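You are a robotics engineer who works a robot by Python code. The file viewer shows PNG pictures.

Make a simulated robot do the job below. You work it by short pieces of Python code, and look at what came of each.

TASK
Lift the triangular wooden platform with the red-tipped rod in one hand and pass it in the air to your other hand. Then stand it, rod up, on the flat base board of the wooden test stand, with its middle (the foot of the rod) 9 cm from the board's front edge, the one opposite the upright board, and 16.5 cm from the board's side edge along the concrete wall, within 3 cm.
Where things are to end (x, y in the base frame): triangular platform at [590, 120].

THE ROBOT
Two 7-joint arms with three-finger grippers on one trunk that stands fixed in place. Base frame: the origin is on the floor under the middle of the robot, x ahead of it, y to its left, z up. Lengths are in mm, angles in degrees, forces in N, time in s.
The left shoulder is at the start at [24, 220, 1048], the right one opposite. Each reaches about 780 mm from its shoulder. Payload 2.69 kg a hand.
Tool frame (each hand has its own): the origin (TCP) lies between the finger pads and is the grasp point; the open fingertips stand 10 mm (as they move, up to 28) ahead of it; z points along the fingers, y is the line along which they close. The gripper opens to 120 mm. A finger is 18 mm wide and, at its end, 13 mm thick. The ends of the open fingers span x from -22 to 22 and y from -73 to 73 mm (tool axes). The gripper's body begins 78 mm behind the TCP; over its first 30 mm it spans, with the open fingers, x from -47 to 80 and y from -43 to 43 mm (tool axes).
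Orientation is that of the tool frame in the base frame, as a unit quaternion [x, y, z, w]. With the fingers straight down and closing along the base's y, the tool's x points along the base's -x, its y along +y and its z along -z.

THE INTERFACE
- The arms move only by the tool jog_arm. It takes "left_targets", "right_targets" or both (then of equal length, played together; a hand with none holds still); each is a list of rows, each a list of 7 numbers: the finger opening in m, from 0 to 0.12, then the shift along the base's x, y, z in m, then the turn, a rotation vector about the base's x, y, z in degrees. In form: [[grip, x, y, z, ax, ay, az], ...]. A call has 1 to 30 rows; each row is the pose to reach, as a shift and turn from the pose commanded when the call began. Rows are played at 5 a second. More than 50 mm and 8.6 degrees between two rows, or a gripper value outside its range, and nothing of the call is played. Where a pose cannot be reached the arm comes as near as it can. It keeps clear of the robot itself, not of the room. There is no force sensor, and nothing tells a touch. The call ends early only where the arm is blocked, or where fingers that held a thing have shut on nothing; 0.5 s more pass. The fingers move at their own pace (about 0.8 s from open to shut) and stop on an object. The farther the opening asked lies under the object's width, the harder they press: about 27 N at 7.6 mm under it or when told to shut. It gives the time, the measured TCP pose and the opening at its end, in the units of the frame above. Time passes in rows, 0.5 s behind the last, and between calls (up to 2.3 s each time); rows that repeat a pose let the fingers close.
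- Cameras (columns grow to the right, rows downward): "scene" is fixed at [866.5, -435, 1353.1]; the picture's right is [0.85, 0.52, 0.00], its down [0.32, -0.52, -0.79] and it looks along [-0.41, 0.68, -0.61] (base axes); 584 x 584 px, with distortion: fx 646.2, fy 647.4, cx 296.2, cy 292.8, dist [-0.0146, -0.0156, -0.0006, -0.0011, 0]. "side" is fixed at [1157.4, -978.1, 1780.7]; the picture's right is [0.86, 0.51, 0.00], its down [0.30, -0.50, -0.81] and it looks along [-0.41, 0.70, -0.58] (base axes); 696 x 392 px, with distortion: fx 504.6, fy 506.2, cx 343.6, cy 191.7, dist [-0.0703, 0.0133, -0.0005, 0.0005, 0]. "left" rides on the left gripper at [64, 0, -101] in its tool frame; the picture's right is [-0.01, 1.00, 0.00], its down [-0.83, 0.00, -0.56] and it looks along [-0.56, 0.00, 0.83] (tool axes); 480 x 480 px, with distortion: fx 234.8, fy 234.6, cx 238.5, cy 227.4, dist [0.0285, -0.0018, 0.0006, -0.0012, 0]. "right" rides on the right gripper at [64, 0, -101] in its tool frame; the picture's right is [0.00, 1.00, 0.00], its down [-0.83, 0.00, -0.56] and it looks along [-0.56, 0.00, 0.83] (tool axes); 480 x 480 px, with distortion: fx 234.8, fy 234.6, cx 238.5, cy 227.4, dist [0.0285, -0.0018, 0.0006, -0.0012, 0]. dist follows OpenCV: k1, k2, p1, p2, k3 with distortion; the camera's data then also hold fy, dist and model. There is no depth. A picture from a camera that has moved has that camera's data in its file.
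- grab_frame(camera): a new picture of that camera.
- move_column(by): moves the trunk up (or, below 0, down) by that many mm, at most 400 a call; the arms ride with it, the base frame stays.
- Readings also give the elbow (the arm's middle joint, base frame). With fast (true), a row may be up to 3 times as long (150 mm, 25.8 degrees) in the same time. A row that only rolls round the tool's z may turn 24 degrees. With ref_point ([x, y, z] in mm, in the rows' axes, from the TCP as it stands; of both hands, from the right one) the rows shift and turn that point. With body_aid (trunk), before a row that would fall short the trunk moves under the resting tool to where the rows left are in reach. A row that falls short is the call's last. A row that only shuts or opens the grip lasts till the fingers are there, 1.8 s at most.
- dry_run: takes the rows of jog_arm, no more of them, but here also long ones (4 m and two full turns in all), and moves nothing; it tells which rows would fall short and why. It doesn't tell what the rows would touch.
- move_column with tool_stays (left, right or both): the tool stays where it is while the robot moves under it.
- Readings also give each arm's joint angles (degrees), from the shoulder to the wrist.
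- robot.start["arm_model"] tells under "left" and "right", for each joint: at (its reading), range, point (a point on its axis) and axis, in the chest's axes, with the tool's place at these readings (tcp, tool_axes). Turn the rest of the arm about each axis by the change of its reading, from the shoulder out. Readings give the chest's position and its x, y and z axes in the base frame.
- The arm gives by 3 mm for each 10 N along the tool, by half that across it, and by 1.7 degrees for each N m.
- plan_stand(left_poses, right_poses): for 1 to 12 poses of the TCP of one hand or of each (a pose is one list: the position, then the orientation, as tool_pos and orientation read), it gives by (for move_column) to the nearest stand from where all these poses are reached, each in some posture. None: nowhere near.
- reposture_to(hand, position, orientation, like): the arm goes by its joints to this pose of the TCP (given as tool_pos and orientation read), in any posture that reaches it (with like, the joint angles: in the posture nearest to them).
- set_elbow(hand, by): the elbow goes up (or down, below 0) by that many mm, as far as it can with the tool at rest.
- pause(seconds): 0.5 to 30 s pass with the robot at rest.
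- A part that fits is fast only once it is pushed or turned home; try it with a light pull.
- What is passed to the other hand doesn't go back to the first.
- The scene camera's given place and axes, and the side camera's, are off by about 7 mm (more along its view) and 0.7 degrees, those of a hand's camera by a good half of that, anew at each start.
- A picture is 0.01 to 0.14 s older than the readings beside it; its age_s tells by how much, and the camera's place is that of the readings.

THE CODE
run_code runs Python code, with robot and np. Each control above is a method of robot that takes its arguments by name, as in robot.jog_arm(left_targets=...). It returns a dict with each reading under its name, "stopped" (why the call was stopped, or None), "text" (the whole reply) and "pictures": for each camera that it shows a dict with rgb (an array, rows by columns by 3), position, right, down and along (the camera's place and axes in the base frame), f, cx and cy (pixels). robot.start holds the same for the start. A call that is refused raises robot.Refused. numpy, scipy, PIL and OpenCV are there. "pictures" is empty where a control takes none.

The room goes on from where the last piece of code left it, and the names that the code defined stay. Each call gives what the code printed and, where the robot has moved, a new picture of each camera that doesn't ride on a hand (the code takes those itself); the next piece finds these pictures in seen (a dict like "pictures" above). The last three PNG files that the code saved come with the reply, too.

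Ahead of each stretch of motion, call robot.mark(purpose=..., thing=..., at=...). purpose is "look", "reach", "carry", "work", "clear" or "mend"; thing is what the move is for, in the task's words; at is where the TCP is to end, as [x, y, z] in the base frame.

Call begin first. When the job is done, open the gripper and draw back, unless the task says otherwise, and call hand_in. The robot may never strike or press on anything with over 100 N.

Request:
begin()

```text
The code runs in /workdir/runs/start0.
clock: 0.0
left_tool_pos: [423.3, 259.0, 1028.2]
left_orientation: [0.0, 1.0, 0.0, 0.0]
left_gripper_width: 120.1
left_joint angles: [169.2, 24.6, 22.4, 86.2, -31.6, -78.2, 19.0]
left_elbow: [164.7, 332.1, 1276.8]
right_tool_pos: [398.2, -81.5, 1061.0]
right_orientation: [0.0, 1.0, 0.0, 0.0]
right_gripper_width: 120.0
right_joint angles: [164.9, 9.8, 44.6, 81.3, -27.5, -83.0, 41.5]
right_elbow: [186.2, -250.6, 1289.9]
trunk travel left (down, up): [-410.0, 28.0]
chest position: [4.5, -0.1, 1053.1]
chest axes: [[0.966, -0.0002, -0.2587], [0.0002, 1.0, 0.0], [0.2587, 0.0, 0.966]]
at 0 s; pictures: scene, side
```

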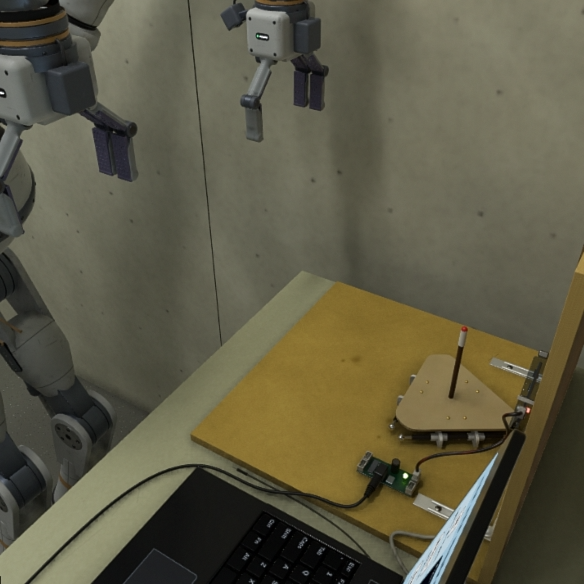

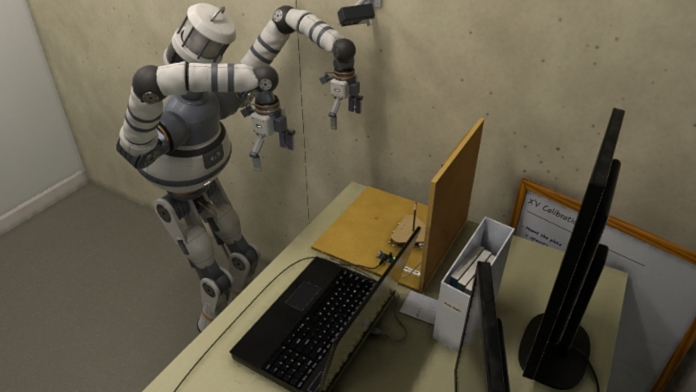

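```python
import cv2, json
from PIL import Image
print(robot.start.keys())
print(robot.start['arm_model'])
P={}
for c in ['scene','side','left','right']:
    r=robot.grab_frame(camera=c)
    P[c]=r['pictures'][c]
    print(c,{k:v for k,v in P[c].items() if k!='rgb'})
def save(a,name,box=None,s=1):
    im=Image.fromarray(a)
    if box: im=im.crop(box)
    im=im.resize((int(im.width*s),int(im.height*s)),Image.BICUBIC)
    im.save(name)
save(P['scene']['rgb'],'a.png',(340,300,584,544),4)
save(P['left']['rgb'],'b.png',None,2)
save(P['right']['rgb'],'c.png',None,2)
```

```text
dict_keys(['stopped', 'text', 'clock', 'left_tool_pos', 'left_orientation', 'left_gripper_width', 'left_joint angles', 'left_elbow', 'right_tool_pos', 'right_orientation', 'right_gripper_width', 'right_joint angles', 'right_elbow', 'trunk travel left (down, up)', 'chest position', 'chest axes', 'pictures', 'arm_model'])
{'left': {'at': [169.22, 24.62, 22.42, 86.24, -31.59, -78.17, 18.98], 'range': [[-66.0, 170.0], [-23.0, 147.0], [-147.0, 147.0], [2.0, 144.0], [-164.0, 164.0], [-115.0, 115.0], [-172.0, 172.0]], 'point': [[20.0, 154.2, 0.0], [20.0, 220.2, 0.0], [34.9, 256.6, 78.0], [96.1, 331.7, 259.6], [180.6, 316.7, 288.4], [353.7, 258.5, 296.1], [367.9, 258.5, 242.9]], 'axis': [[0.0, -1.0, 0.0], [-0.9823, 0.0, 0.1871], [-0.17, -0.4166, -0.8931], [0.3026, 0.8404, -0.4496], [-0.947, 0.3186, -0.0418], [-0.3144, -0.9455, -0.0843], [-0.259, 0.0, 0.9659]], 'slides': [False, False, False, False, False, False, False], 'tcp': [410.8, 258.5, 83.2], 'tool_axes': [[-0.9659, 0.0003, -0.259], [0.0003, 1.0, 0.0001], [0.259, 0.0, -0.9659]]}, 'right': {'at': [164.88, 9.83, 44.57, 81.32, -27.45, -82.95, 41.53], 'range': [[-66.0, 170.0], [-23.0, 147.0], [-147.0, 147.0], [2.0, 144.0], [-164.0, 164.0], [-115.0, 115.0], [-172.0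, 172.0]], 'point': [[20.0, -154.2, 0.0], [20.0, -220.2, 0.0], [42.5, -235.1, 83.1], [115.2, -250.4, 275.0], [183.8, -201.5, 308.3], [320.8, -81.3, 321.9], [335.1, -81.3, 268.8]], 'axis': [[0.0, -1.0, 0.0], [0.9654, 0.0, -0.2609], [0.257, -0.1707, 0.9512], [-0.6458, 0.7019, 0.3005], [0.7495, 0.6578, 0.0742], [0.6402, -0.7488, 0.1718], [0.2592, 0.0001, -0.9658]], 'slides': [False, False, False, False, False, False, False], 'tcp': [377.9, -81.2, 109.0], 'tool_axes': [[-0.9658, 0.0002, -0.2592], [0.0002, 1.0, 0.0001], [0.2592, 0.0001, -0.9658]]}}
scene {'position': array([ 866.5, -435. , 1353.1]), 'right': array([0.8535, 0.521 , 0.    ]), 'down': array([ 0.317 , -0.5193, -0.7936]), 'along': array([-0.4135,  0.6774, -0.6084]), 'f': 646.2, 'cx': 296.2, 'cy': 292.8, 'fy': 647.4, 'dist': array([-0.0146, -0.0156, -0.0006, -0.0011,  0.    ]), 'model': 'radial', 'age_s': 0.032}
side {'position': array([1157.4, -978.1, 1780.7]), 'right': array([0.8627, 0.5057, 0.    ]), 'down': array([ 0.2958, -0.5046, -0.8111]), 'along': array([-0.4102,  0.6997, -0.5849]), 'f': 504.6, 'cx': 343.6, 'cy': 191.7, 'fy': 506.2, 'dist': array([-0.0703,  0.0133, -0.0005,  0.0005,  0.    ]), 'model': 'radial', 'age_s': 0.04}
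left {'position': array([ 358.6,  259.7, 1129.3]), 'right': array([4.e-03, 1.e+00, 7.e-04]), 'down': array([ 0.8302, -0.0037,  0.5574]), 'along': array([ 0.5574, -0.0016, -0.8302]), 'f': 234.8, 'cx': 238.5, 'cy': 227.4, 'fy': 234.6, 'dist': array([ 0.0285, -0.0018,  0.0006, -0.0012,  0.    ]), 'model': 'radial', 'age_s': 0.045}
right {'position': array([ 333.3,  -81.2, 1162.3]), 'right': array([-0.0039,  1.    ,  0.0012]), 'down': array([0.8302, 0.0025, 0.5574]), 'along': array([ 0.5574,  0.0031, -0.8302]), 'f': 234.8, 'cx': 238.5, 'cy': 227.4, 'fy': 234.6, 'dist': array([ 0.0285, -0.0018,  0.0006, -0.0012,  0.    ]), 'model': 'radial', 'age_s': 0.021}
at 0 s; pictures: a.png, b.png, c.png
```

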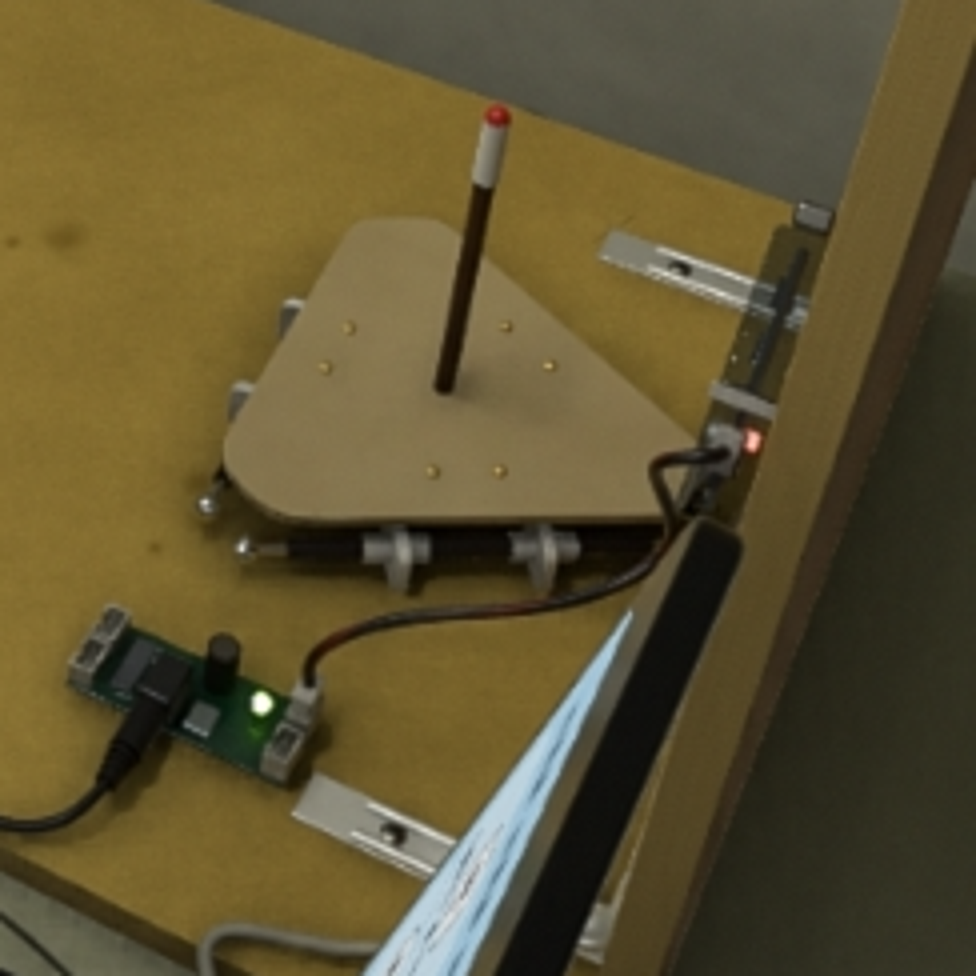

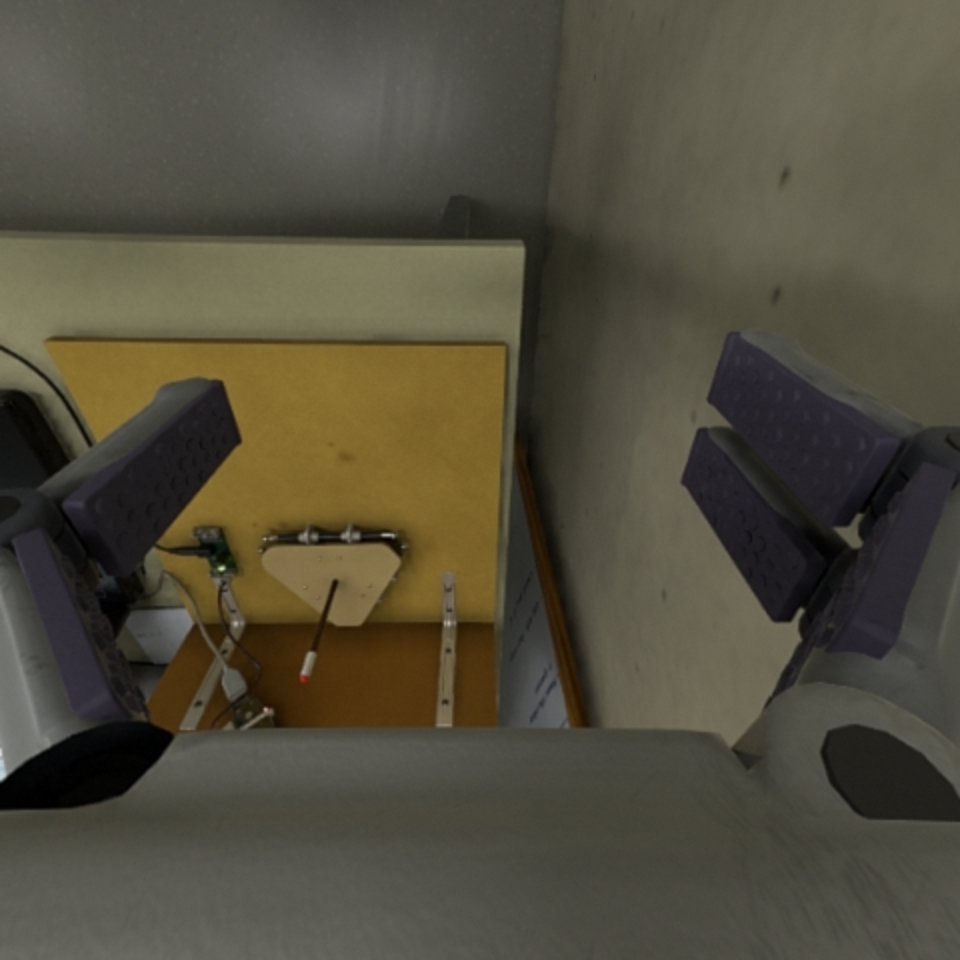

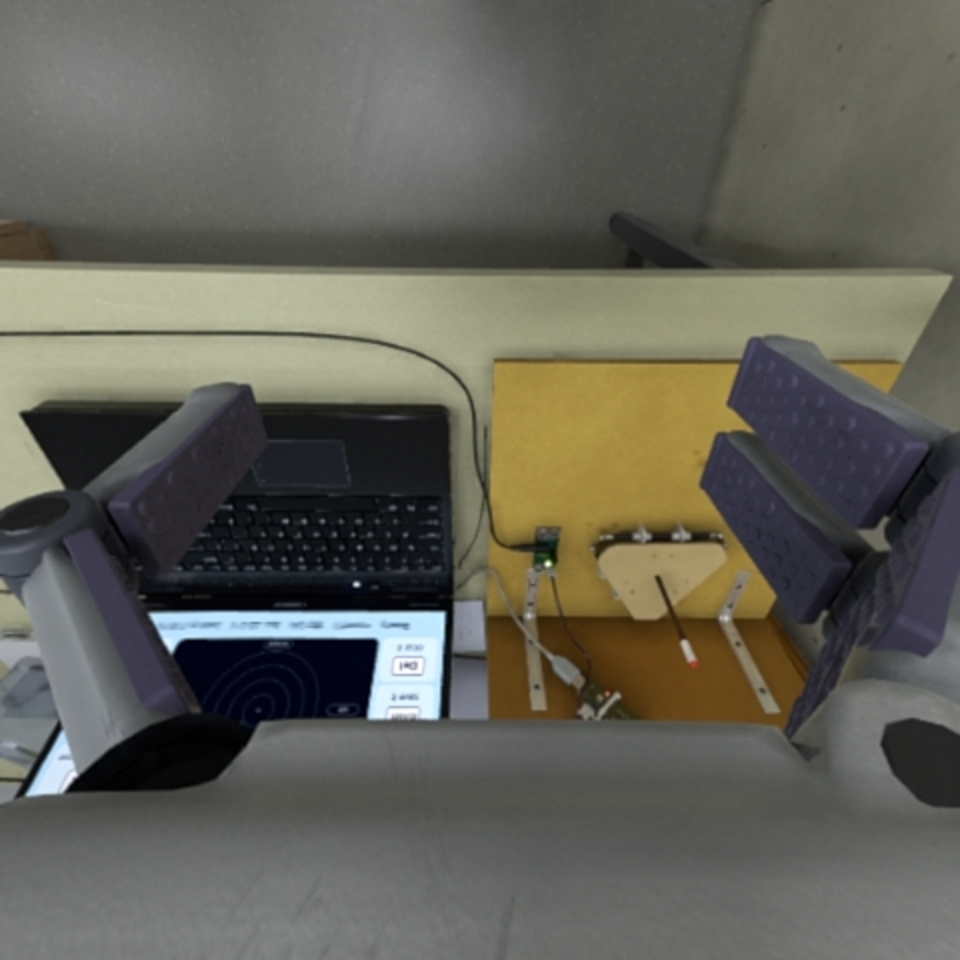

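```python
save(P['left']['rgb'],'a.png',(80,240,260,380),6)
save(P['right']['rgb'],'b.png',(235,240,415,380),6)
save(P['side']['rgb'],'c.png',(300,100,520,310),5)
```

```text
at 0 s; pictures: a.png, b.png, c.png
```

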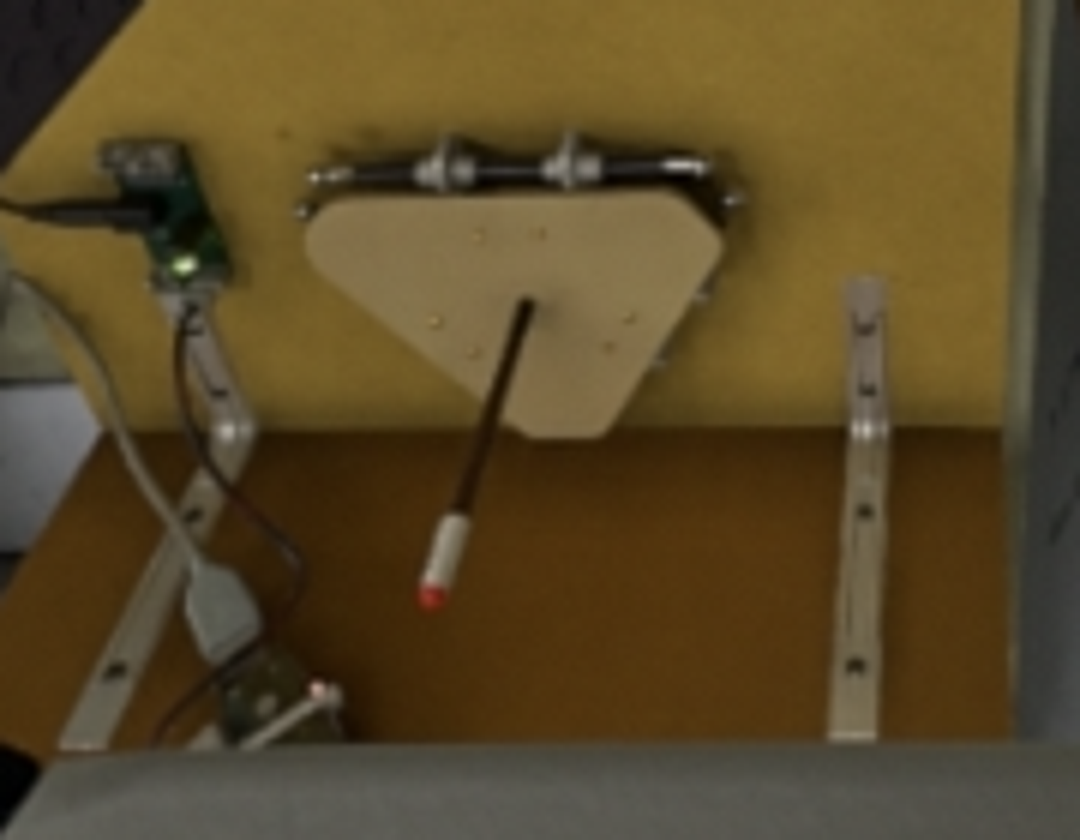

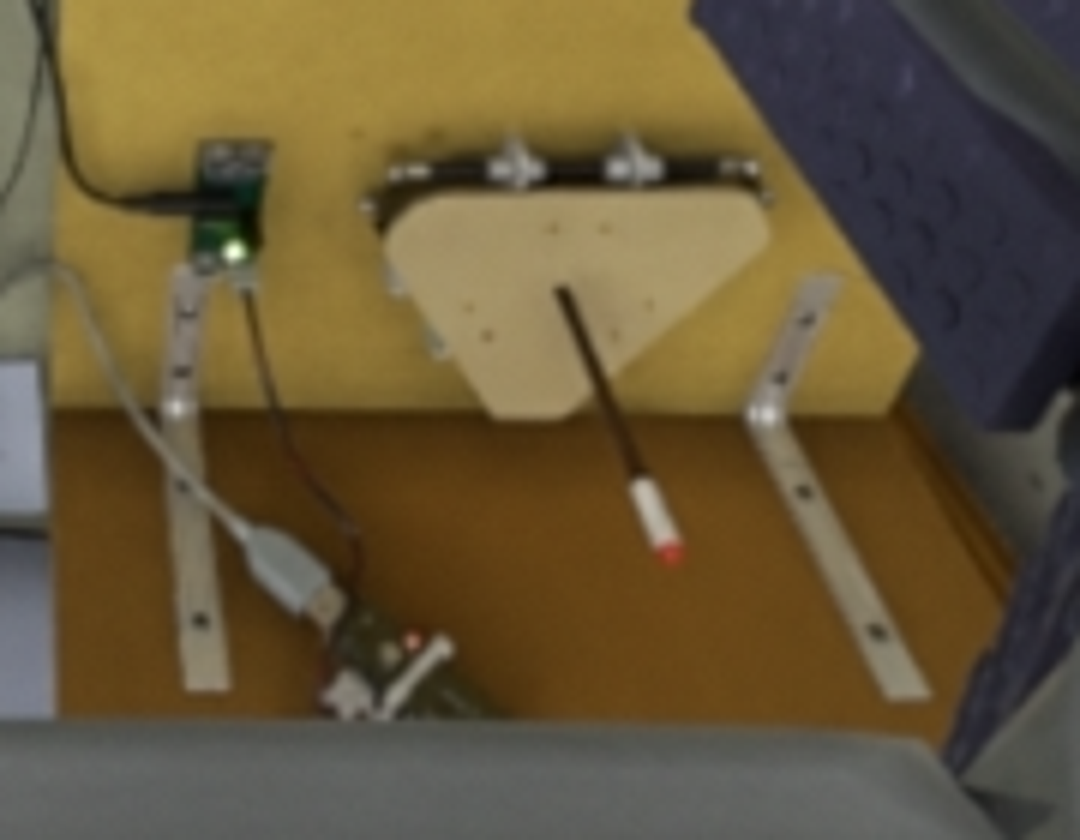

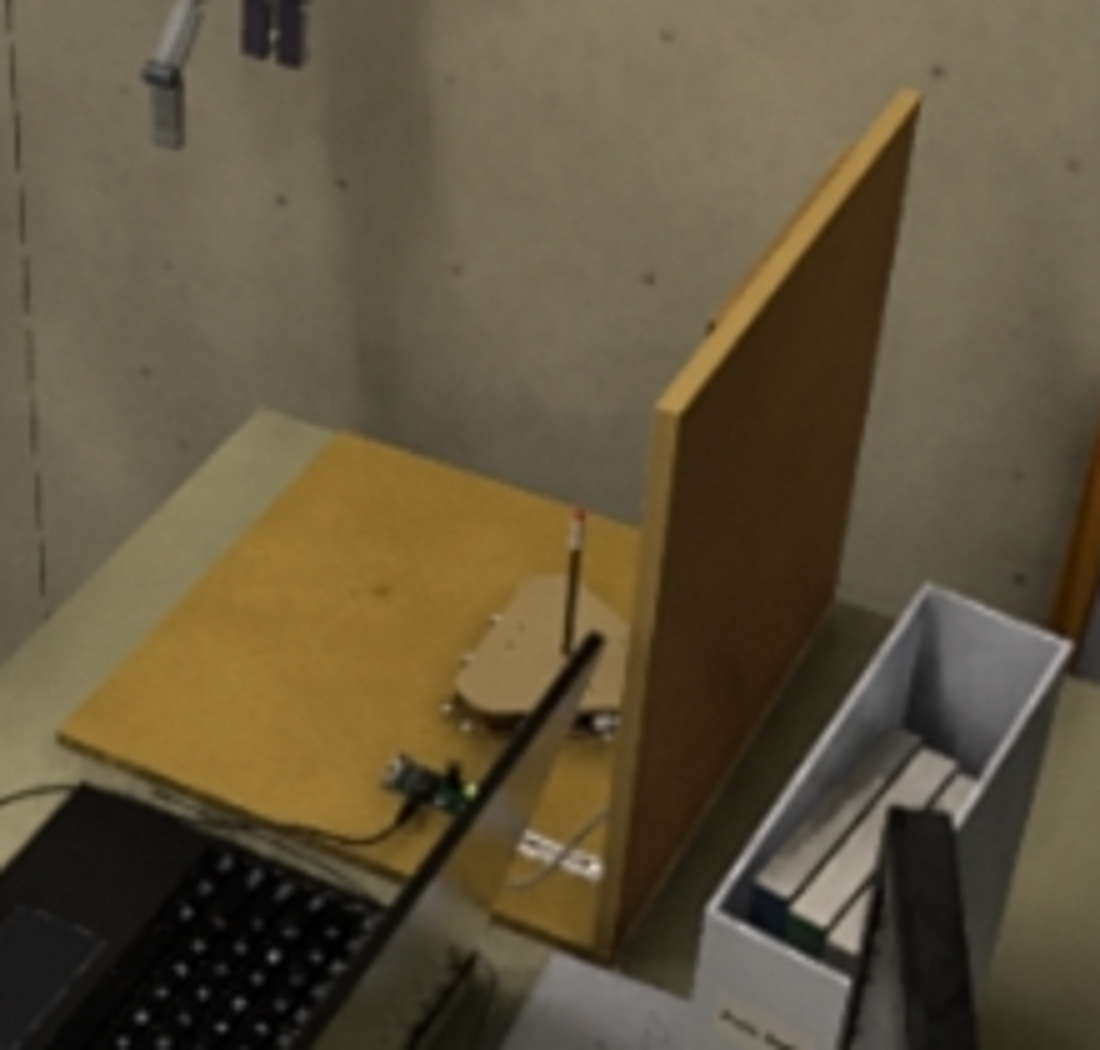

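```python
from scipy.spatial.transform import Rotation as Rot
from scipy.optimize import least_squares
def ray(p,uv):
    K=np.array([[p['f'],0,p['cx']],[0,p.get('fy',p['f']),p['cy']],[0,0,1]])
    n=cv2.undistortPoints(np.array([[uv]],float),K,np.array(p['dist'],float))[0,0]
    d=n[0]*np.array(p['right'])+n[1]*np.array(p['down'])+np.array(p['along'])
    return np.array(p['position'],float),d/np.linalg.norm(d)
def proj(p,X):
    X=np.atleast_2d(X).astype(float)-p['position']
    c=np.c_[X@p['right'],X@p['down'],X@p['along']]
    K=np.array([[p['f'],0,p['cx']],[0,p.get('fy',p['f']),p['cy']],[0,0,1]])
    return cv2.projectPoints(c,np.zeros(3),np.zeros(3),K,np.array(p['dist'],float))[0][:,0]
def tri(obs):
    A=np.zeros((3,3));b=np.zeros(3)
    for p,uv in obs:
        o,d=ray(p,uv);M=np.eye(3)-np.outer(d,d);A+=M;b+=M@o
    X=np.linalg.solve(A,b)
    return X,[np.round(proj(p,X)[0]-uv,1).tolist() for p,uv in obs]
def onz(p,uv,z):
    o,d=ray(p,uv);return o+d*(z-o[2])/d[2]
def cr(x0,y0,s): return lambda u,v:(x0+u/s-0.5,y0+v/s-0.5)
S=cr(340,300,4);L=cr(80,240,6);R_=cr(235,240,6);D=cr(300,100,5);H=cr(0,0,2)
pts={
'tip':dict(scene=S(497,116),left=L(432,596),right=R_(670,553),side=D(579,516)),
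'sleeve':dict(scene=S(484,184),left=L(455,518),right=R_(643,481),side=D(576,548)),
'foot':dict(scene=S(444,388),left=L(527,301),right=R_(561,289),side=D(568,652)),
'led':dict(scene=S(262,703),left=L(184,265),right=R_(235,250),side=D(470,790)),
'redled':dict(scene=S(752,440),left=L(318,688),right=R_(413,640)),
'ball1':dict(scene=S(207,505),left=L(316,177),right=R_(396,173),side=D(447,709)),
'ball2':dict(scene=S(245,548),left=L(303,211),right=R_(367,207),side=D(466,726)),
'bc_wall':dict(scene=(338,282),left=H(506,345),right=H(900,364),side=D(340,432)),
'bc_lap':dict(scene=(191,435),left=H(44,341),right=H(494,362),side=D(58,736)),
'tablec':dict(scene=(303,271),left=H(524,246),right=H(951,276),side=D(262,408)),
's1':dict(scene=S(325,367),left=L(479,236),right=R_(552,229)),
's2':dict(scene=S(349,327),left=L(539,234),right=R_(605,228)),
's3':dict(scene=S(433,471),left=L(435,321),right=R_(468,307)),
's4':dict(scene=S(500,471),left=L(473,352),right=R_(488,335)),
's5':dict(scene=S(506,326),left=L(629,317),right=R_(649,305)),
's6':dict(scene=S(549,365),left=L(609,348),right=R_(615,334)),
}
for k,v in pts.items():
    X,e=tri([(P[c],uv) for c,uv in v.items()]);X2,e2=tri([(P[c],v[c]) for c in ['left','right']]);print(k,X.round(1),e,X2.round(1))
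```

```text
tip [744.4 117.9 901.4] [[1.9, -5.6], [4.5, 2.3], [-3.0, 0.1], [-2.9, 2.2]] [728.1 115.9 909.3]
sleeve [744.2 118.  877.2] [[1.5, -6.0], [4.7, 2.1], [-3.0, 0.5], [-3.0, 2.4]] [726.2 115.8 886.7]
foot [744.5 118.7 796.2] [[1.2, -5.9], [4.1, 2.6], [-2.1, 0.7], [-3.4, 2.9]] [727.  115.9 807.2]
led [740.   -2.7 782. ] [[0.2, -6.6], [4.6, 2.4], [-2.0, 0.8], [-3.3, 2.5]] [721.6  -1.3 794.5]
redled [831.7  54.3 878.4] [[-3.0, -3.4], [3.1, 1.2], [-3.5, -0.9]] [812.9  56.3 888.5]
ball1 [698.3  52.8 782.3] [[0.4, -6.4], [4.4, 2.6], [-2.2, 0.5], [-3.0, 2.5]] [682.4  52.4 794.3]
ball2 [714.6  44.3 782.5] [[0.8, -6.7], [4.2, 2.8], [-2.2, 0.2], [-3.2, 2.6]] [698.1  44.2 794.5]
bc_wall [501.1 288.5 766.4] [[0.3, -6.0], [4.0, 3.6], [-2.9, 0.6], [-2.4, 2.7]] [492.8 281.1 778.3]
bc_lap [499.4 -68.9 768.1] [[0.5, -7.2], [8.6, 4.8], [-1.7, 1.2], [-3.8, 1.6]] [489.2 -66.3 781.5]
tablec [430.6 300.8 754.6] [[0.2, -6.4], [4.6, 4.8], [-3.7, 1.1], [-2.7, 2.7]] [423.6 292.3 768.6]
s1 [709.3 105.  794.7] [[-1.3, -3.8], [2.6, 1.0], [-3.7, -1.0]] [695.8 106.  807.8]
s2 [709.1 124.5 794.3] [[-1.3, -3.5], [2.4, 1.0], [-3.6, -1.0]] [696.1 124.8 806.9]
s3 [751.5  82.3 794.6] [[-1.8, -3.5], [2.7, 1.1], [-3.4, -0.9]] [736.1  83.6 807.7]
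s4 [767.8  92.5 794.5] [[-1.9, -3.6], [2.7, 1.0], [-3.5, -0.8]] [751.2  93.6 808.1]
s5 [749.7 149.6 794.6] [[-1.4, -3.7], [2.4, 0.9], [-3.8, -0.9]] [734.2 149.1 808.1]
s6 [766.2 140.6 794.5] [[-1.6, -3.7], [2.5, 0.9], [-3.8, -0.9]] [749.7 140.3 808.3]
at 0 s; pictures: none, as the robot has not moved
```

```python
def Tm(pos,q): 
    return np.array(pos,float),Rot.from_quat(q).as_matrix()
st=robot.start
def tipcorners(pos,q,w=120):
    p,Rm=Tm(pos,q);o=[]
    for x in (-9,9):
        for y in (-w/2,-w/2-13): o.append([x,y,10])
    for x in (-22,-4,4,22):
        for y in (w/2,w/2+13): o.append([x,y,10])
    return p+np.array(o)@Rm.T
def over(p,X,box,s,name,col=(255,0,0)):
    im=Image.fromarray(p['rgb']).crop(box);im=np.array(im.resize((im.width*s,im.height*s),Image.BICUBIC))
    if X is not None:
      for u,v in proj(p,X):
        cv2.circle(im,(int((u+.5-box[0])*s),int((v+.5-box[1])*s)),2,col,-1)
    if name: Image.fromarray(im).save(name)
    return im
TL=tipcorners(st['left_tool_pos'],st['left_orientation']);TR=tipcorners(st['right_tool_pos'],st['right_orientation'])
over(P['scene'],np.r_[TL,TR],(0,0,350,260),4,'a.png')
over(P['side'],np.r_[TL,TR],(230,60,380,190),7,'b.png')
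a=over(P['left'],TL,(0,140,480,340),3,None);b=over(P['right'],TR,(0,140,480,340),3,None)
Image.fromarray(np.r_[a,b]).save('c.png')
```

```text
at 0 s; pictures: a.png, b.png, c.png
```

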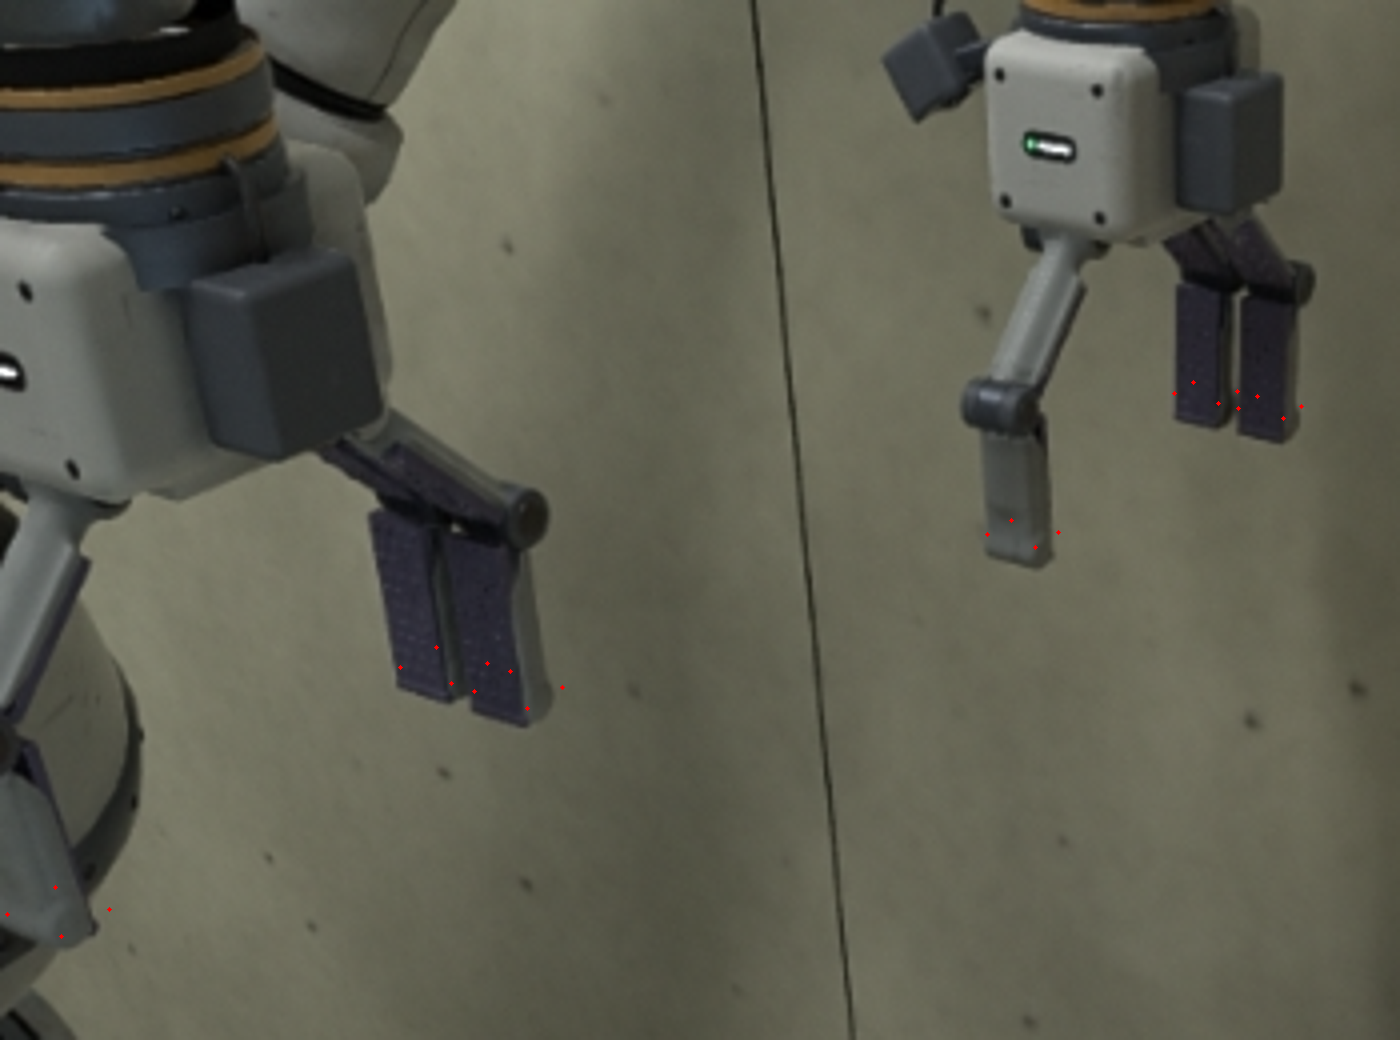

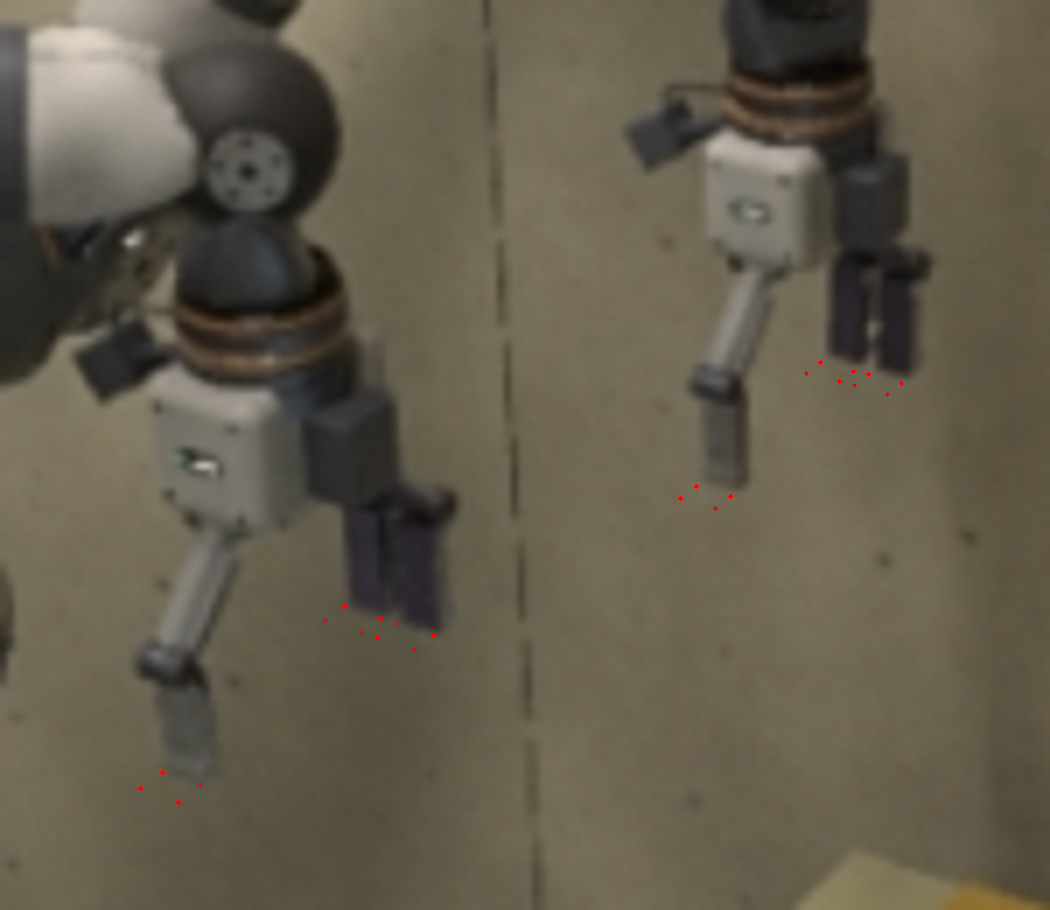

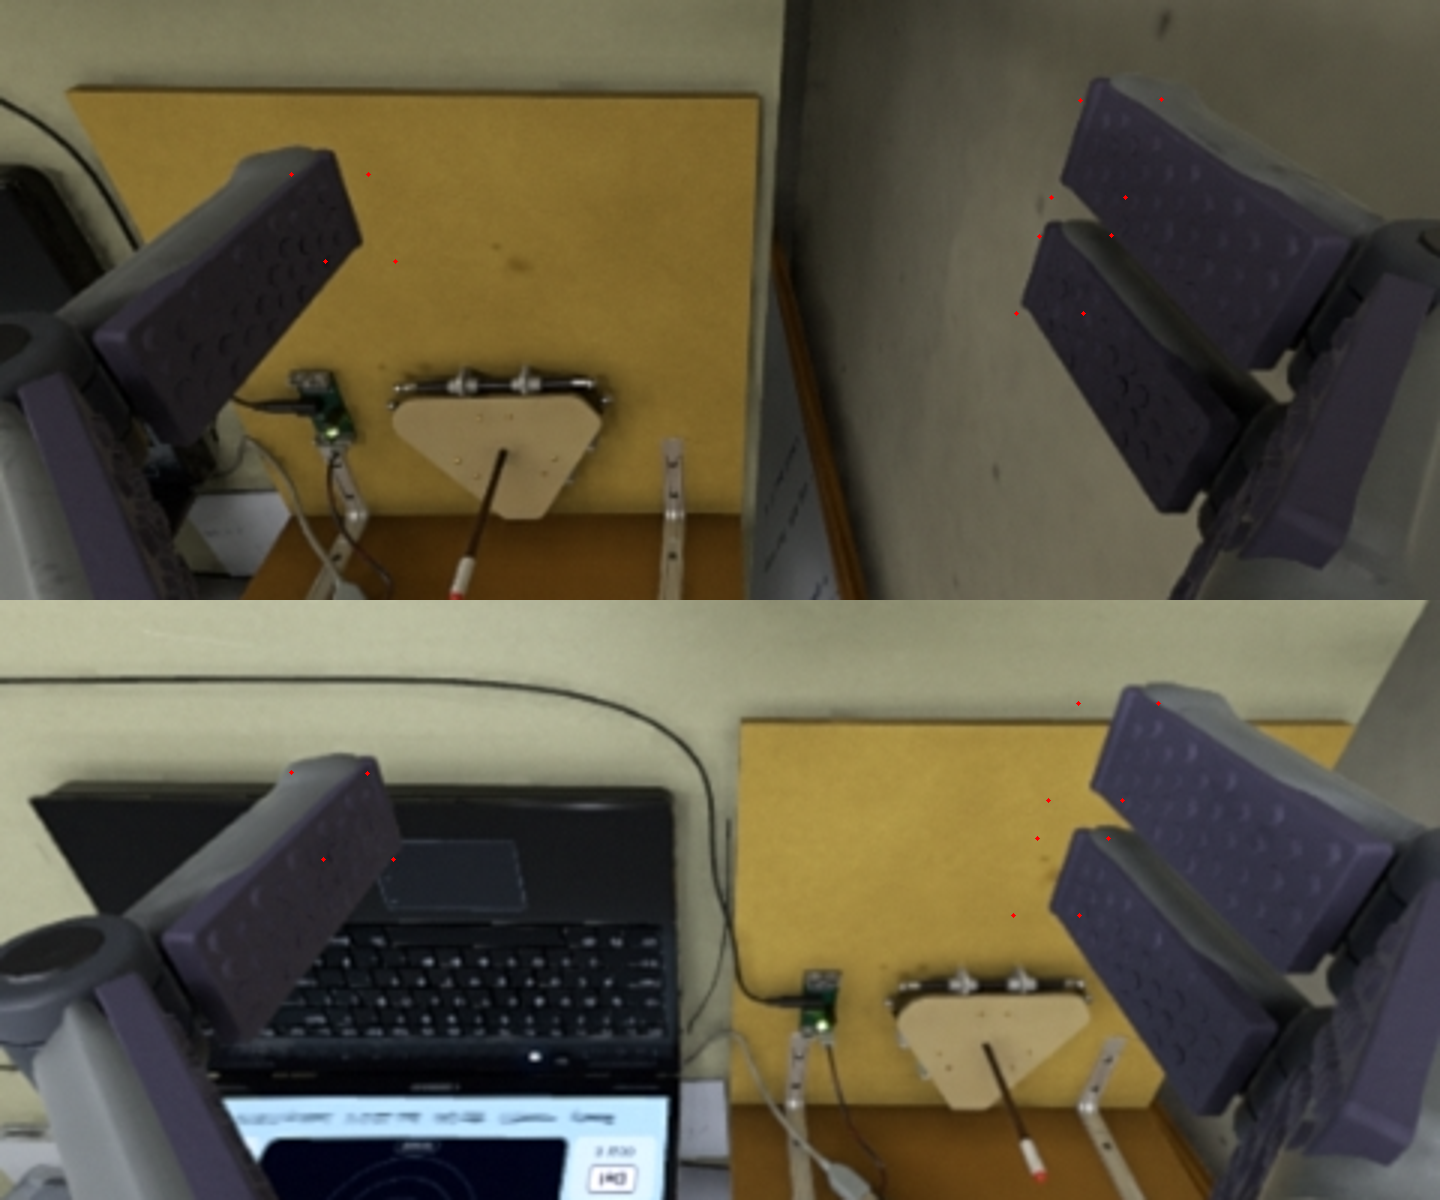

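```python
def corr(p,c):
    A=np.c_[p['right'],p['down'],p['along']]
    U,_,Vt=np.linalg.svd(A);A=U@Vt
    B=A@Rot.from_rotvec(np.radians(c[3:])).as_matrix()
    q=dict(p);q['position']=np.array(p['position'])+A@c[:3];q['right'],q['down'],q['along']=B.T
    return q
CAM=['scene','side','left','right']
OBS=[] # (cam, pic, pointname, uv, sigma)
for k,v in pts.items():
    for c,uv in v.items(): OBS.append((c,P[c],k,uv,1.2 if k.startswith(('bc','table')) else 0.4))
F3=cr(0,140,3);S4=cr(0,0,4);D7=cr(230,60,7)
FT={'a':[9,-60,10],'b':[-9,-60,10],'c':[22,60,10],'d':[4,60,10],'e':[-4,60,10],'f':[-22,60,10]}
pl=Tm(st['left_tool_pos'],st['left_orientation']);pr=Tm(st['right_tool_pos'],st['right_orientation'])
FOBS=[]
for n,uv in zip('abcdef',[(333,152),(362,242),(1091,80),(1061,181),(1045,225),(1022,305)]): FOBS.append(('left',P['left'],pl,n,F3(*uv),1))
for n,uv in zip('abcdef',[(375,159),(402,247),(1122,88),(1091,188),(1075,231),(1050,311)]): FOBS.append(('right',P['right'],pr,n,F3(*uv),1))
for n,uv in zip('cdef',[(1176,420),(1222,428),(1239,433),(1285,443)]): FOBS.append(('scene',P['scene'],pl,n,S4(*uv),.7))
for n,uv in zip('cdef',[(398,687),(452,702),(472,711),(528,726)]): FOBS.append(('scene',P['scene'],pr,n,S4(*uv),.7))
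FOBS.append(('scene',P['scene'],pr,'b',S4(97,930),1));FOBS.append(('scene',P['scene'],pl,'b',S4(1053,557),1))
for n,uv in zip('cf',[(829,355),(911,377)]): FOBS.append(('side',P['side'],pl,n,D7(*uv),.8))
for n,uv in zip('cf',[(352,605),(440,633)]): FOBS.append(('side',P['side'],pr,n,D7(*uv),.8))
def BA(extra=None):
    names=sorted({o[2] for o in OBS});fn=list(FT)
    X0=np.array([tri([(o[1],o[3]) for o in OBS if o[2]==n])[0] for n in names])
    def un(x): return dict(zip(CAM,x[:24].reshape(4,6))),dict(zip(fn,x[24:42].reshape(6,3))),dict(zip(names,x[42:].reshape(-1,3)))
    def f(x):
        C,F,X=un(x);r=[];cache={}
        def cp(c,p):
            if id(p) not in cache: cache[id(p)]=corr(p,C[c])
            return cache[id(p)]
        for c in CAM:
            s=np.array([5,5,8,.5,.5,.5])*(1 if c in('scene','side') else .55);r+=list(C[c]/s)
        for n in fn: r+=list((F[n]-FT[n])/1.5)
        m=np.array([-1,1,1])
        for a,b in('ab','cf','de'): r+=list((F[a]-F[b]*m)/.3)
        r+=[(F['a'][1]+F['c'][1])/.3,(F['a'][2]-F['c'][2])/.3,(F['d'][1]-F['c'][1])/.2,(F['d'][2]-F['c'][2])/.2]
        for c,p,n,uv,s in OBS: r+=list((proj(cp(c,p),X[n])[0]-uv)/s)
        for c,p,T,n,uv,s in FOBS: r+=list((proj(cp(c,p),T[0]+T[1]@F[n])[0]-uv)/s)
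        r+=list((X['tip'][:2]-X['foot'][:2])/.7)+[(X['bc_wall'][2]-X['bc_lap'][2])/1]
        if extra: r+=extra(X)
        return np.array(r)
    s=least_squares(f,np.r_[np.zeros(24),np.array(list(FT.values())).ravel(),X0.ravel()],loss='soft_l1')
    print('cost',s.cost,len(s.fun))
    return un(s.x)
C,F,X=BA()
for d in(C,F,X):
    for k in d: print(k,d[k].round(2))
```

```text
cost 18.106188303139696 224
scene [ 1.76  3.48  3.19  0.78 -0.12  0.  ]
side [-1.62 -0.2   1.2  -0.27 -0.34  0.11]
left [ 1.35  1.88  6.09 -0.3   0.36 -0.39]
right [-4.2   1.78  4.52  0.05  0.05 -0.15]
a [  8.79 -60.62  10.01]
b [ -8.67 -60.65  10.03]
c [21.96 60.6   9.93]
d [ 4.18 60.65  9.9 ]
e [-4.19 60.53  9.87]
f [-22.04  60.71   9.84]
ball1 [697.08  52.56 782.4 ]
ball2 [713.11  44.04 782.28]
bc_lap [500.1  -70.03 768.67]
bc_wall [500.54 284.78 768.64]
foot [742.06 117.98 796.48]
led [738.77  -2.56 781.87]
redled [831.87  57.66 879.15]
s1 [709.08 107.31 797.26]
s2 [708.66 126.76 797.03]
s3 [751.21  85.04 796.93]
s4 [767.44  95.22 796.7 ]
s5 [749.02 151.78 797.14]
s6 [765.52 142.91 796.92]
sleeve [741.99 117.43 876.85]
tablec [430.28 296.26 757.33]
tip [741.99 117.74 900.83]
at 0 s; pictures: none, as the robot has not moved
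```

```python
Q={c:corr(P[c],C[c]) for c in CAM}
for uv in [(358,222),(440,220),(700,440),(665,518),(290,517),(245,495),(224,455),(232,428)]:
    print('plate',(onz(Q['scene'],S(*uv),797)-[742,118,0]).round(1))
for uv in [(340,198),(670,194),(722,243),(600,437),(528,437),(308,255)]:
    print('plateL',(onz(Q['left'],L(*uv),797)-[742,118,0]).round(1))
print('upright foot',onz(Q['left'],L(1003,428),768.6),onz(Q['left'],L(104,432),768.6),onz(Q['right'],R_(56,409),768.6),onz(Q['right'],R_(886,415),768.6))
def onax(p,uv,i,val):
    o,d=ray(p,uv);return o+d*(val-o[i])/d[i]
print('top',onax(Q['side'],D(657,407),1,-70),onax(Q['side'],D(678,413),1,-70),onax(Q['side'],D(902,90),1,285),onax(Q['side'],D(921,94),1,285))
print('laptop top',tri([(Q['scene'],S(720,525)),(Q['side'],D(596,635))]))
print('wall floor',onz(Q['left'],H(560,10),0),onz(Q['left'],H(546,230),0),onz(Q['right'],H(760,10),0),onz(Q['right'],H(702,235),0))
print('wall seam',onax(Q['scene'],(204,170),1,400),onax(Q['side'],(303,150),1,400),onax(Q['scene'],(204,170),1,350),onax(Q['side'],(303,150),1,350))
save(P['scene']['rgb'],'a.png',(380,310,584,470),6)
save(P['side']['rgb'],'b.png',None,2)
# top-down
def ortho(p,z,x0,x1,y0,y1,s):
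    xs=np.arange(x1,x0,-1/s);ys=np.arange(y1,y0,-1/s)
    XX,YY=np.meshgrid(xs,ys,indexing='ij')
    uv=proj(p,np.c_[XX.ravel(),YY.ravel(),np.full(XX.size,z)]).reshape(len(xs),len(ys),2).astype(np.float32)
    return cv2.remap(p['rgb'],uv[...,0],uv[...,1],cv2.INTER_CUBIC)
Image.fromarray(np.concatenate([ortho(Q[c],797,640,860,10,230,2.5) for c in ['scene','left','right']],1)).save('c.png')
```

```text
plate [-49.1  54.3 797. ]
plate [-27.2  68.7 797. ]
plate [ 70.8  18.3 797. ]
plate [ 71.  -15.9 797. ]
plate [-18.7 -69.9 797. ]
plate [-32.8 -69.  797. ]
plate [-44.2 -58.2 797. ]
plate [-46.6 -47.4 797. ]
plateL [-49.9 -51.4 797. ]
plateL [-51.4  54.  797. ]
plateL [-28.9  68.8 797. ]
plateL [ 73.   15.2 797. ]
plateL [ 72.8 -11.2 797. ]
plateL [-23.8 -67.9 797. ]
upright foot [848.74031468 284.07934062 768.6       ] [848.37353335 -71.72132951 768.6       ] [849.48427957 -67.94019491 768.6       ] [848.41928534 287.70993212 768.6       ]
top [ 845.26928748  -70.         1125.15343032] [ 855.47695839  -70.         1125.42947192] [ 844.24830918  285.         1124.86284632] [ 855.07287649  285.         1125.29496535]
laptop top (array([ 843.48147672, -112.77740987, 1021.138309  ]), [[-0.2, 0.3], [0.1, -0.1]])
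wall floor [189.82629885 405.8867698    0.        ] [533.16372681 412.47110906   0.        ] [152.21173869 418.37041469   0.        ] [514.53656691 419.14234933   0.        ]
wall seam [158.46850287 400.         822.29839406] [149.32600552 400.         746.2548963 ] [201.007353   350.         853.84959926] [185.83329295 350.         783.7703226 ]
at 0 s; pictures: a.png, b.png, c.png
```

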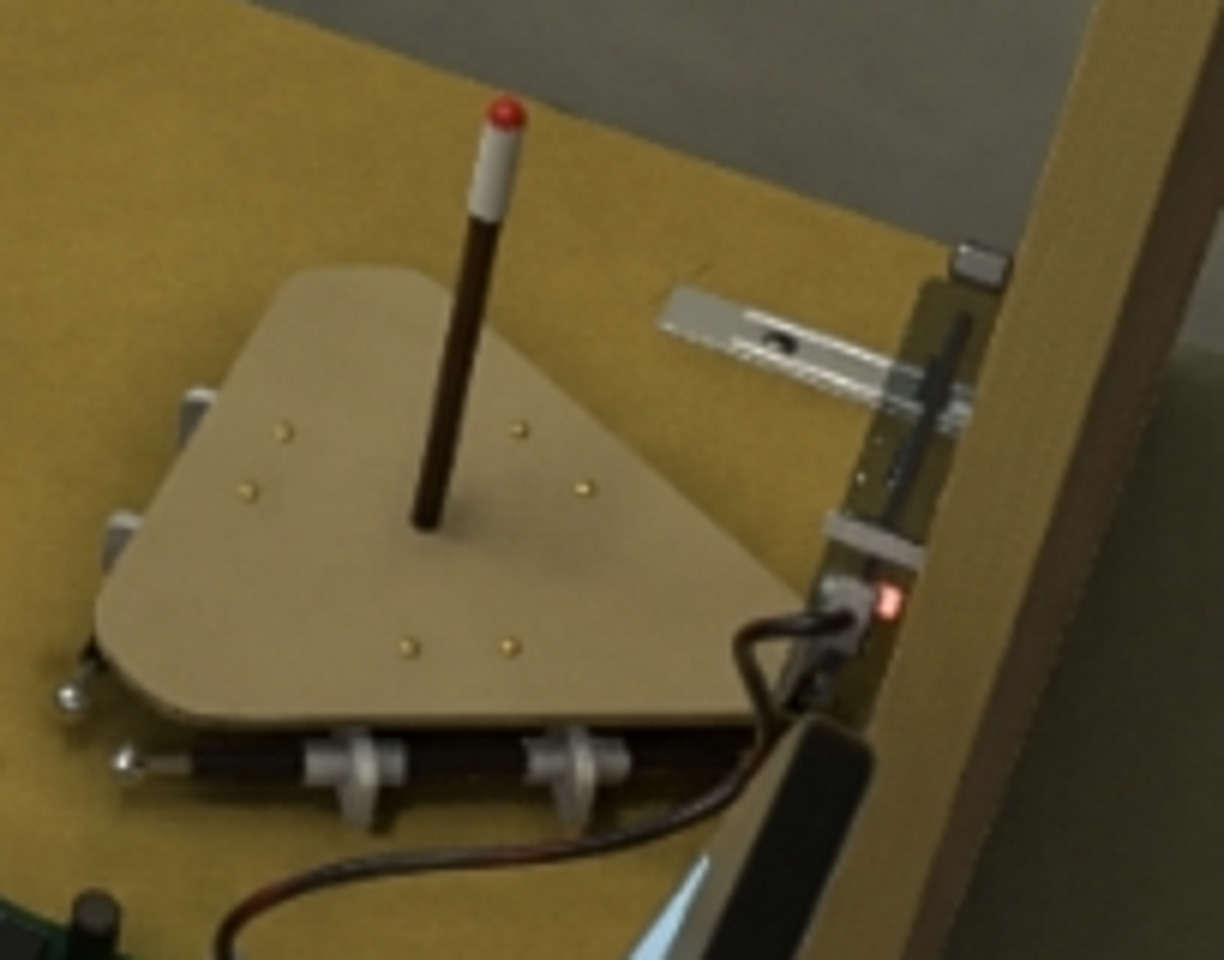

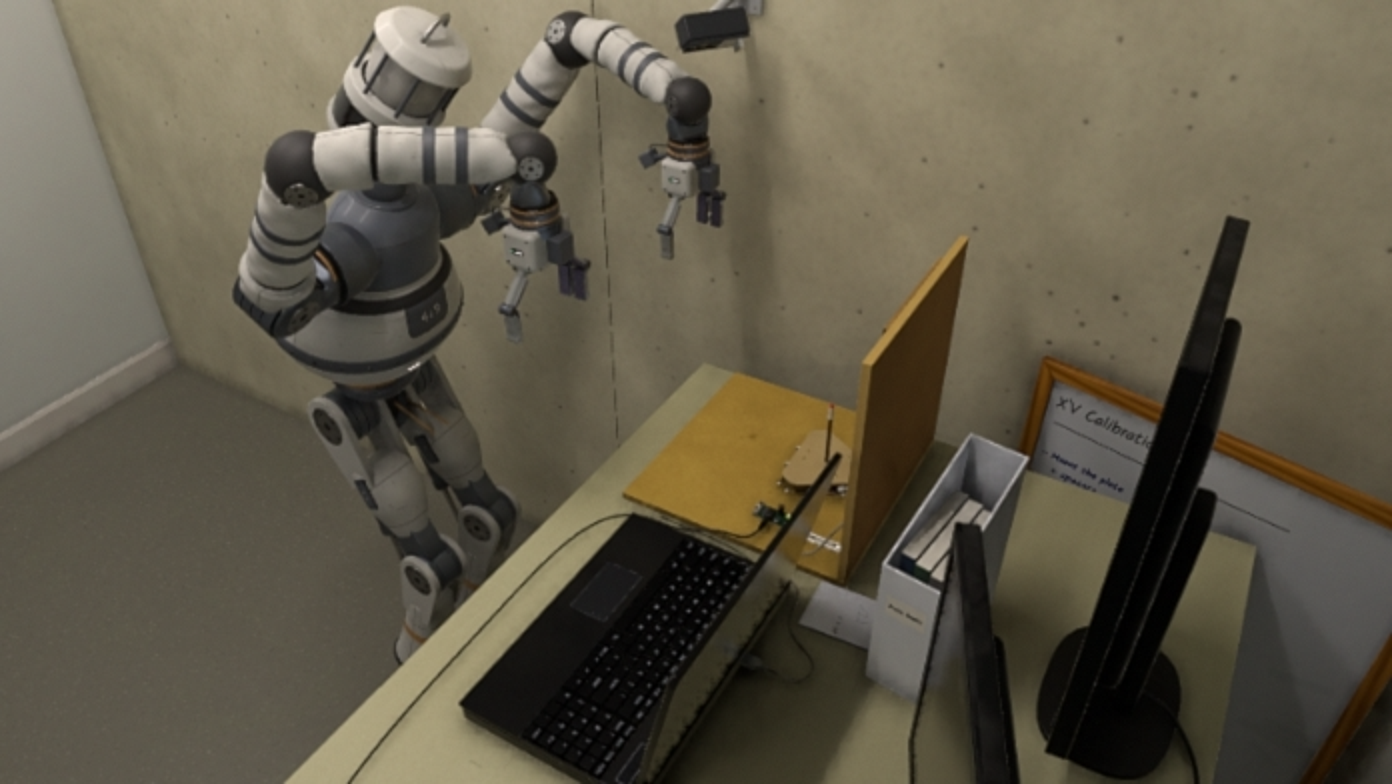

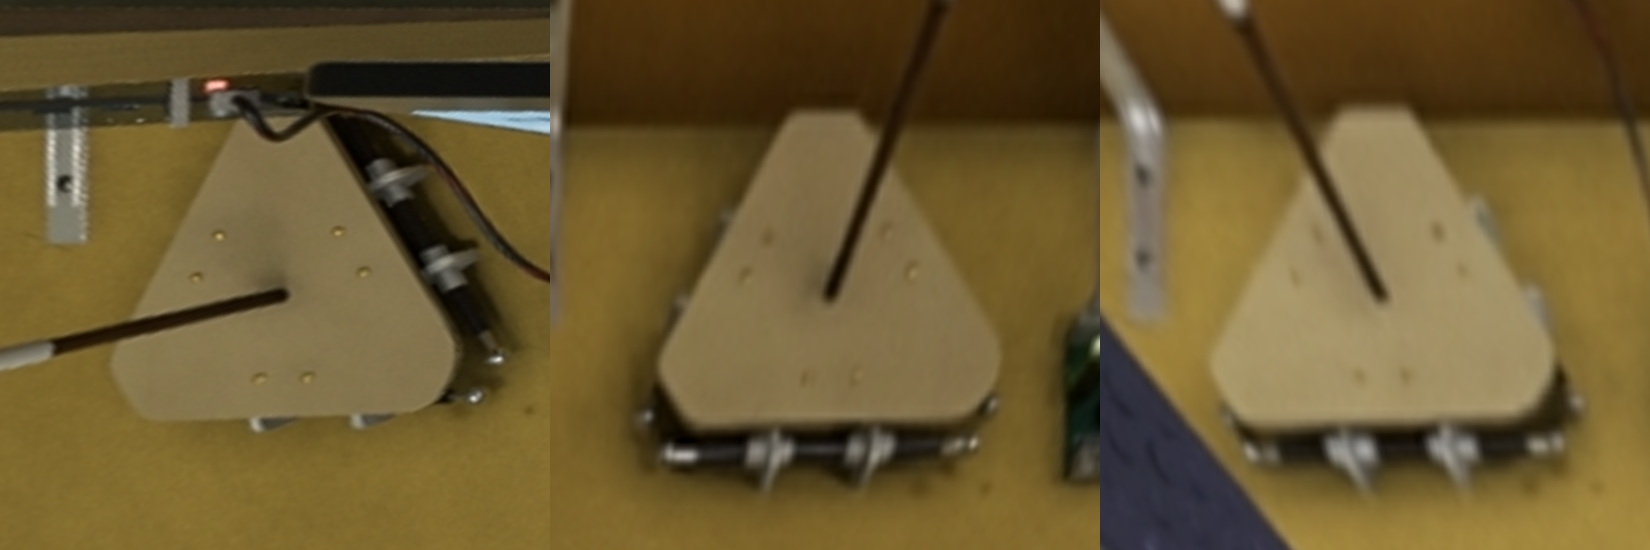

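```python
for uv in [H(785,177),H(776,296),H(694,416),H(664,595)]:
    Xw=onax(Q['left'],uv,1,412);print(Xw.round(),proj(Q['scene'],Xw).round())
print(tri([(Q['left'],H(785,177)),(Q['scene'],(340,172))]),tri([(Q['left'],H(776,296)),(Q['scene'],(369,179))]))
print('wallcam mount',onax(Q['side'],(376,3),1,412),'body',[onax(Q['side'],uv,1,y).round() for uv in [(340,22),(373,17)] for y in (300,360)])
def ori(yaw,pitch):
    # fingers point at yaw, pitched down; camera below
    return Rot.from_euler('z',yaw,degrees=True)*Rot.from_euler('y',-(90-pitch),degrees=True)*Rot.from_quat([0,1,0,0])
print(ori(0,20).as_matrix().round(2))
for yaw in (-8,-20,-30):
  for pitch in (15,22,30):
    o=ori(yaw,pitch);p=np.array([742,118,888])-8*o.as_matrix()[:,2]
    r=robot.plan_stand(left_poses=[list(p)+list(o.as_quat())])
    print(yaw,pitch,r['text'])
```

```text
[381. 412. 856.] [[313. 180.]]
[430. 412. 883.] [[339. 172.]]
[523. 412. 840.] [[390. 210.]]
[667. 412. 876.] [[481. 214.]]
(array([398.60860886, 429.46981945, 857.23541427]), [[11.7, 20.2], [-13.0, 5.5]]) (array([452.36293903, 447.20545499, 850.54918721]), [[9.1, 11.4], [-8.7, 5.7]])
wallcam mount [ 445.02415492  412.         1349.14070238] body [array([ 385.,  300., 1312.]), array([ 349.,  360., 1290.]), array([ 494.,  300., 1344.]), array([ 463.,  360., 1323.])]
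[[-0.34  0.    0.94]
 [ 0.    1.    0.  ]
 [-0.94  0.   -0.34]]
-8 15 by: -100.0
-8 22 by: -100.0
-8 30 by: -100.0
-20 15 by: -100.0
-20 22 by: -100.0
-20 30 by: -100.0
-30 15 by: -200.0
-30 22 by: -100.0
-30 30 by: -100.0
at 0 s; pictures: scene, side
```

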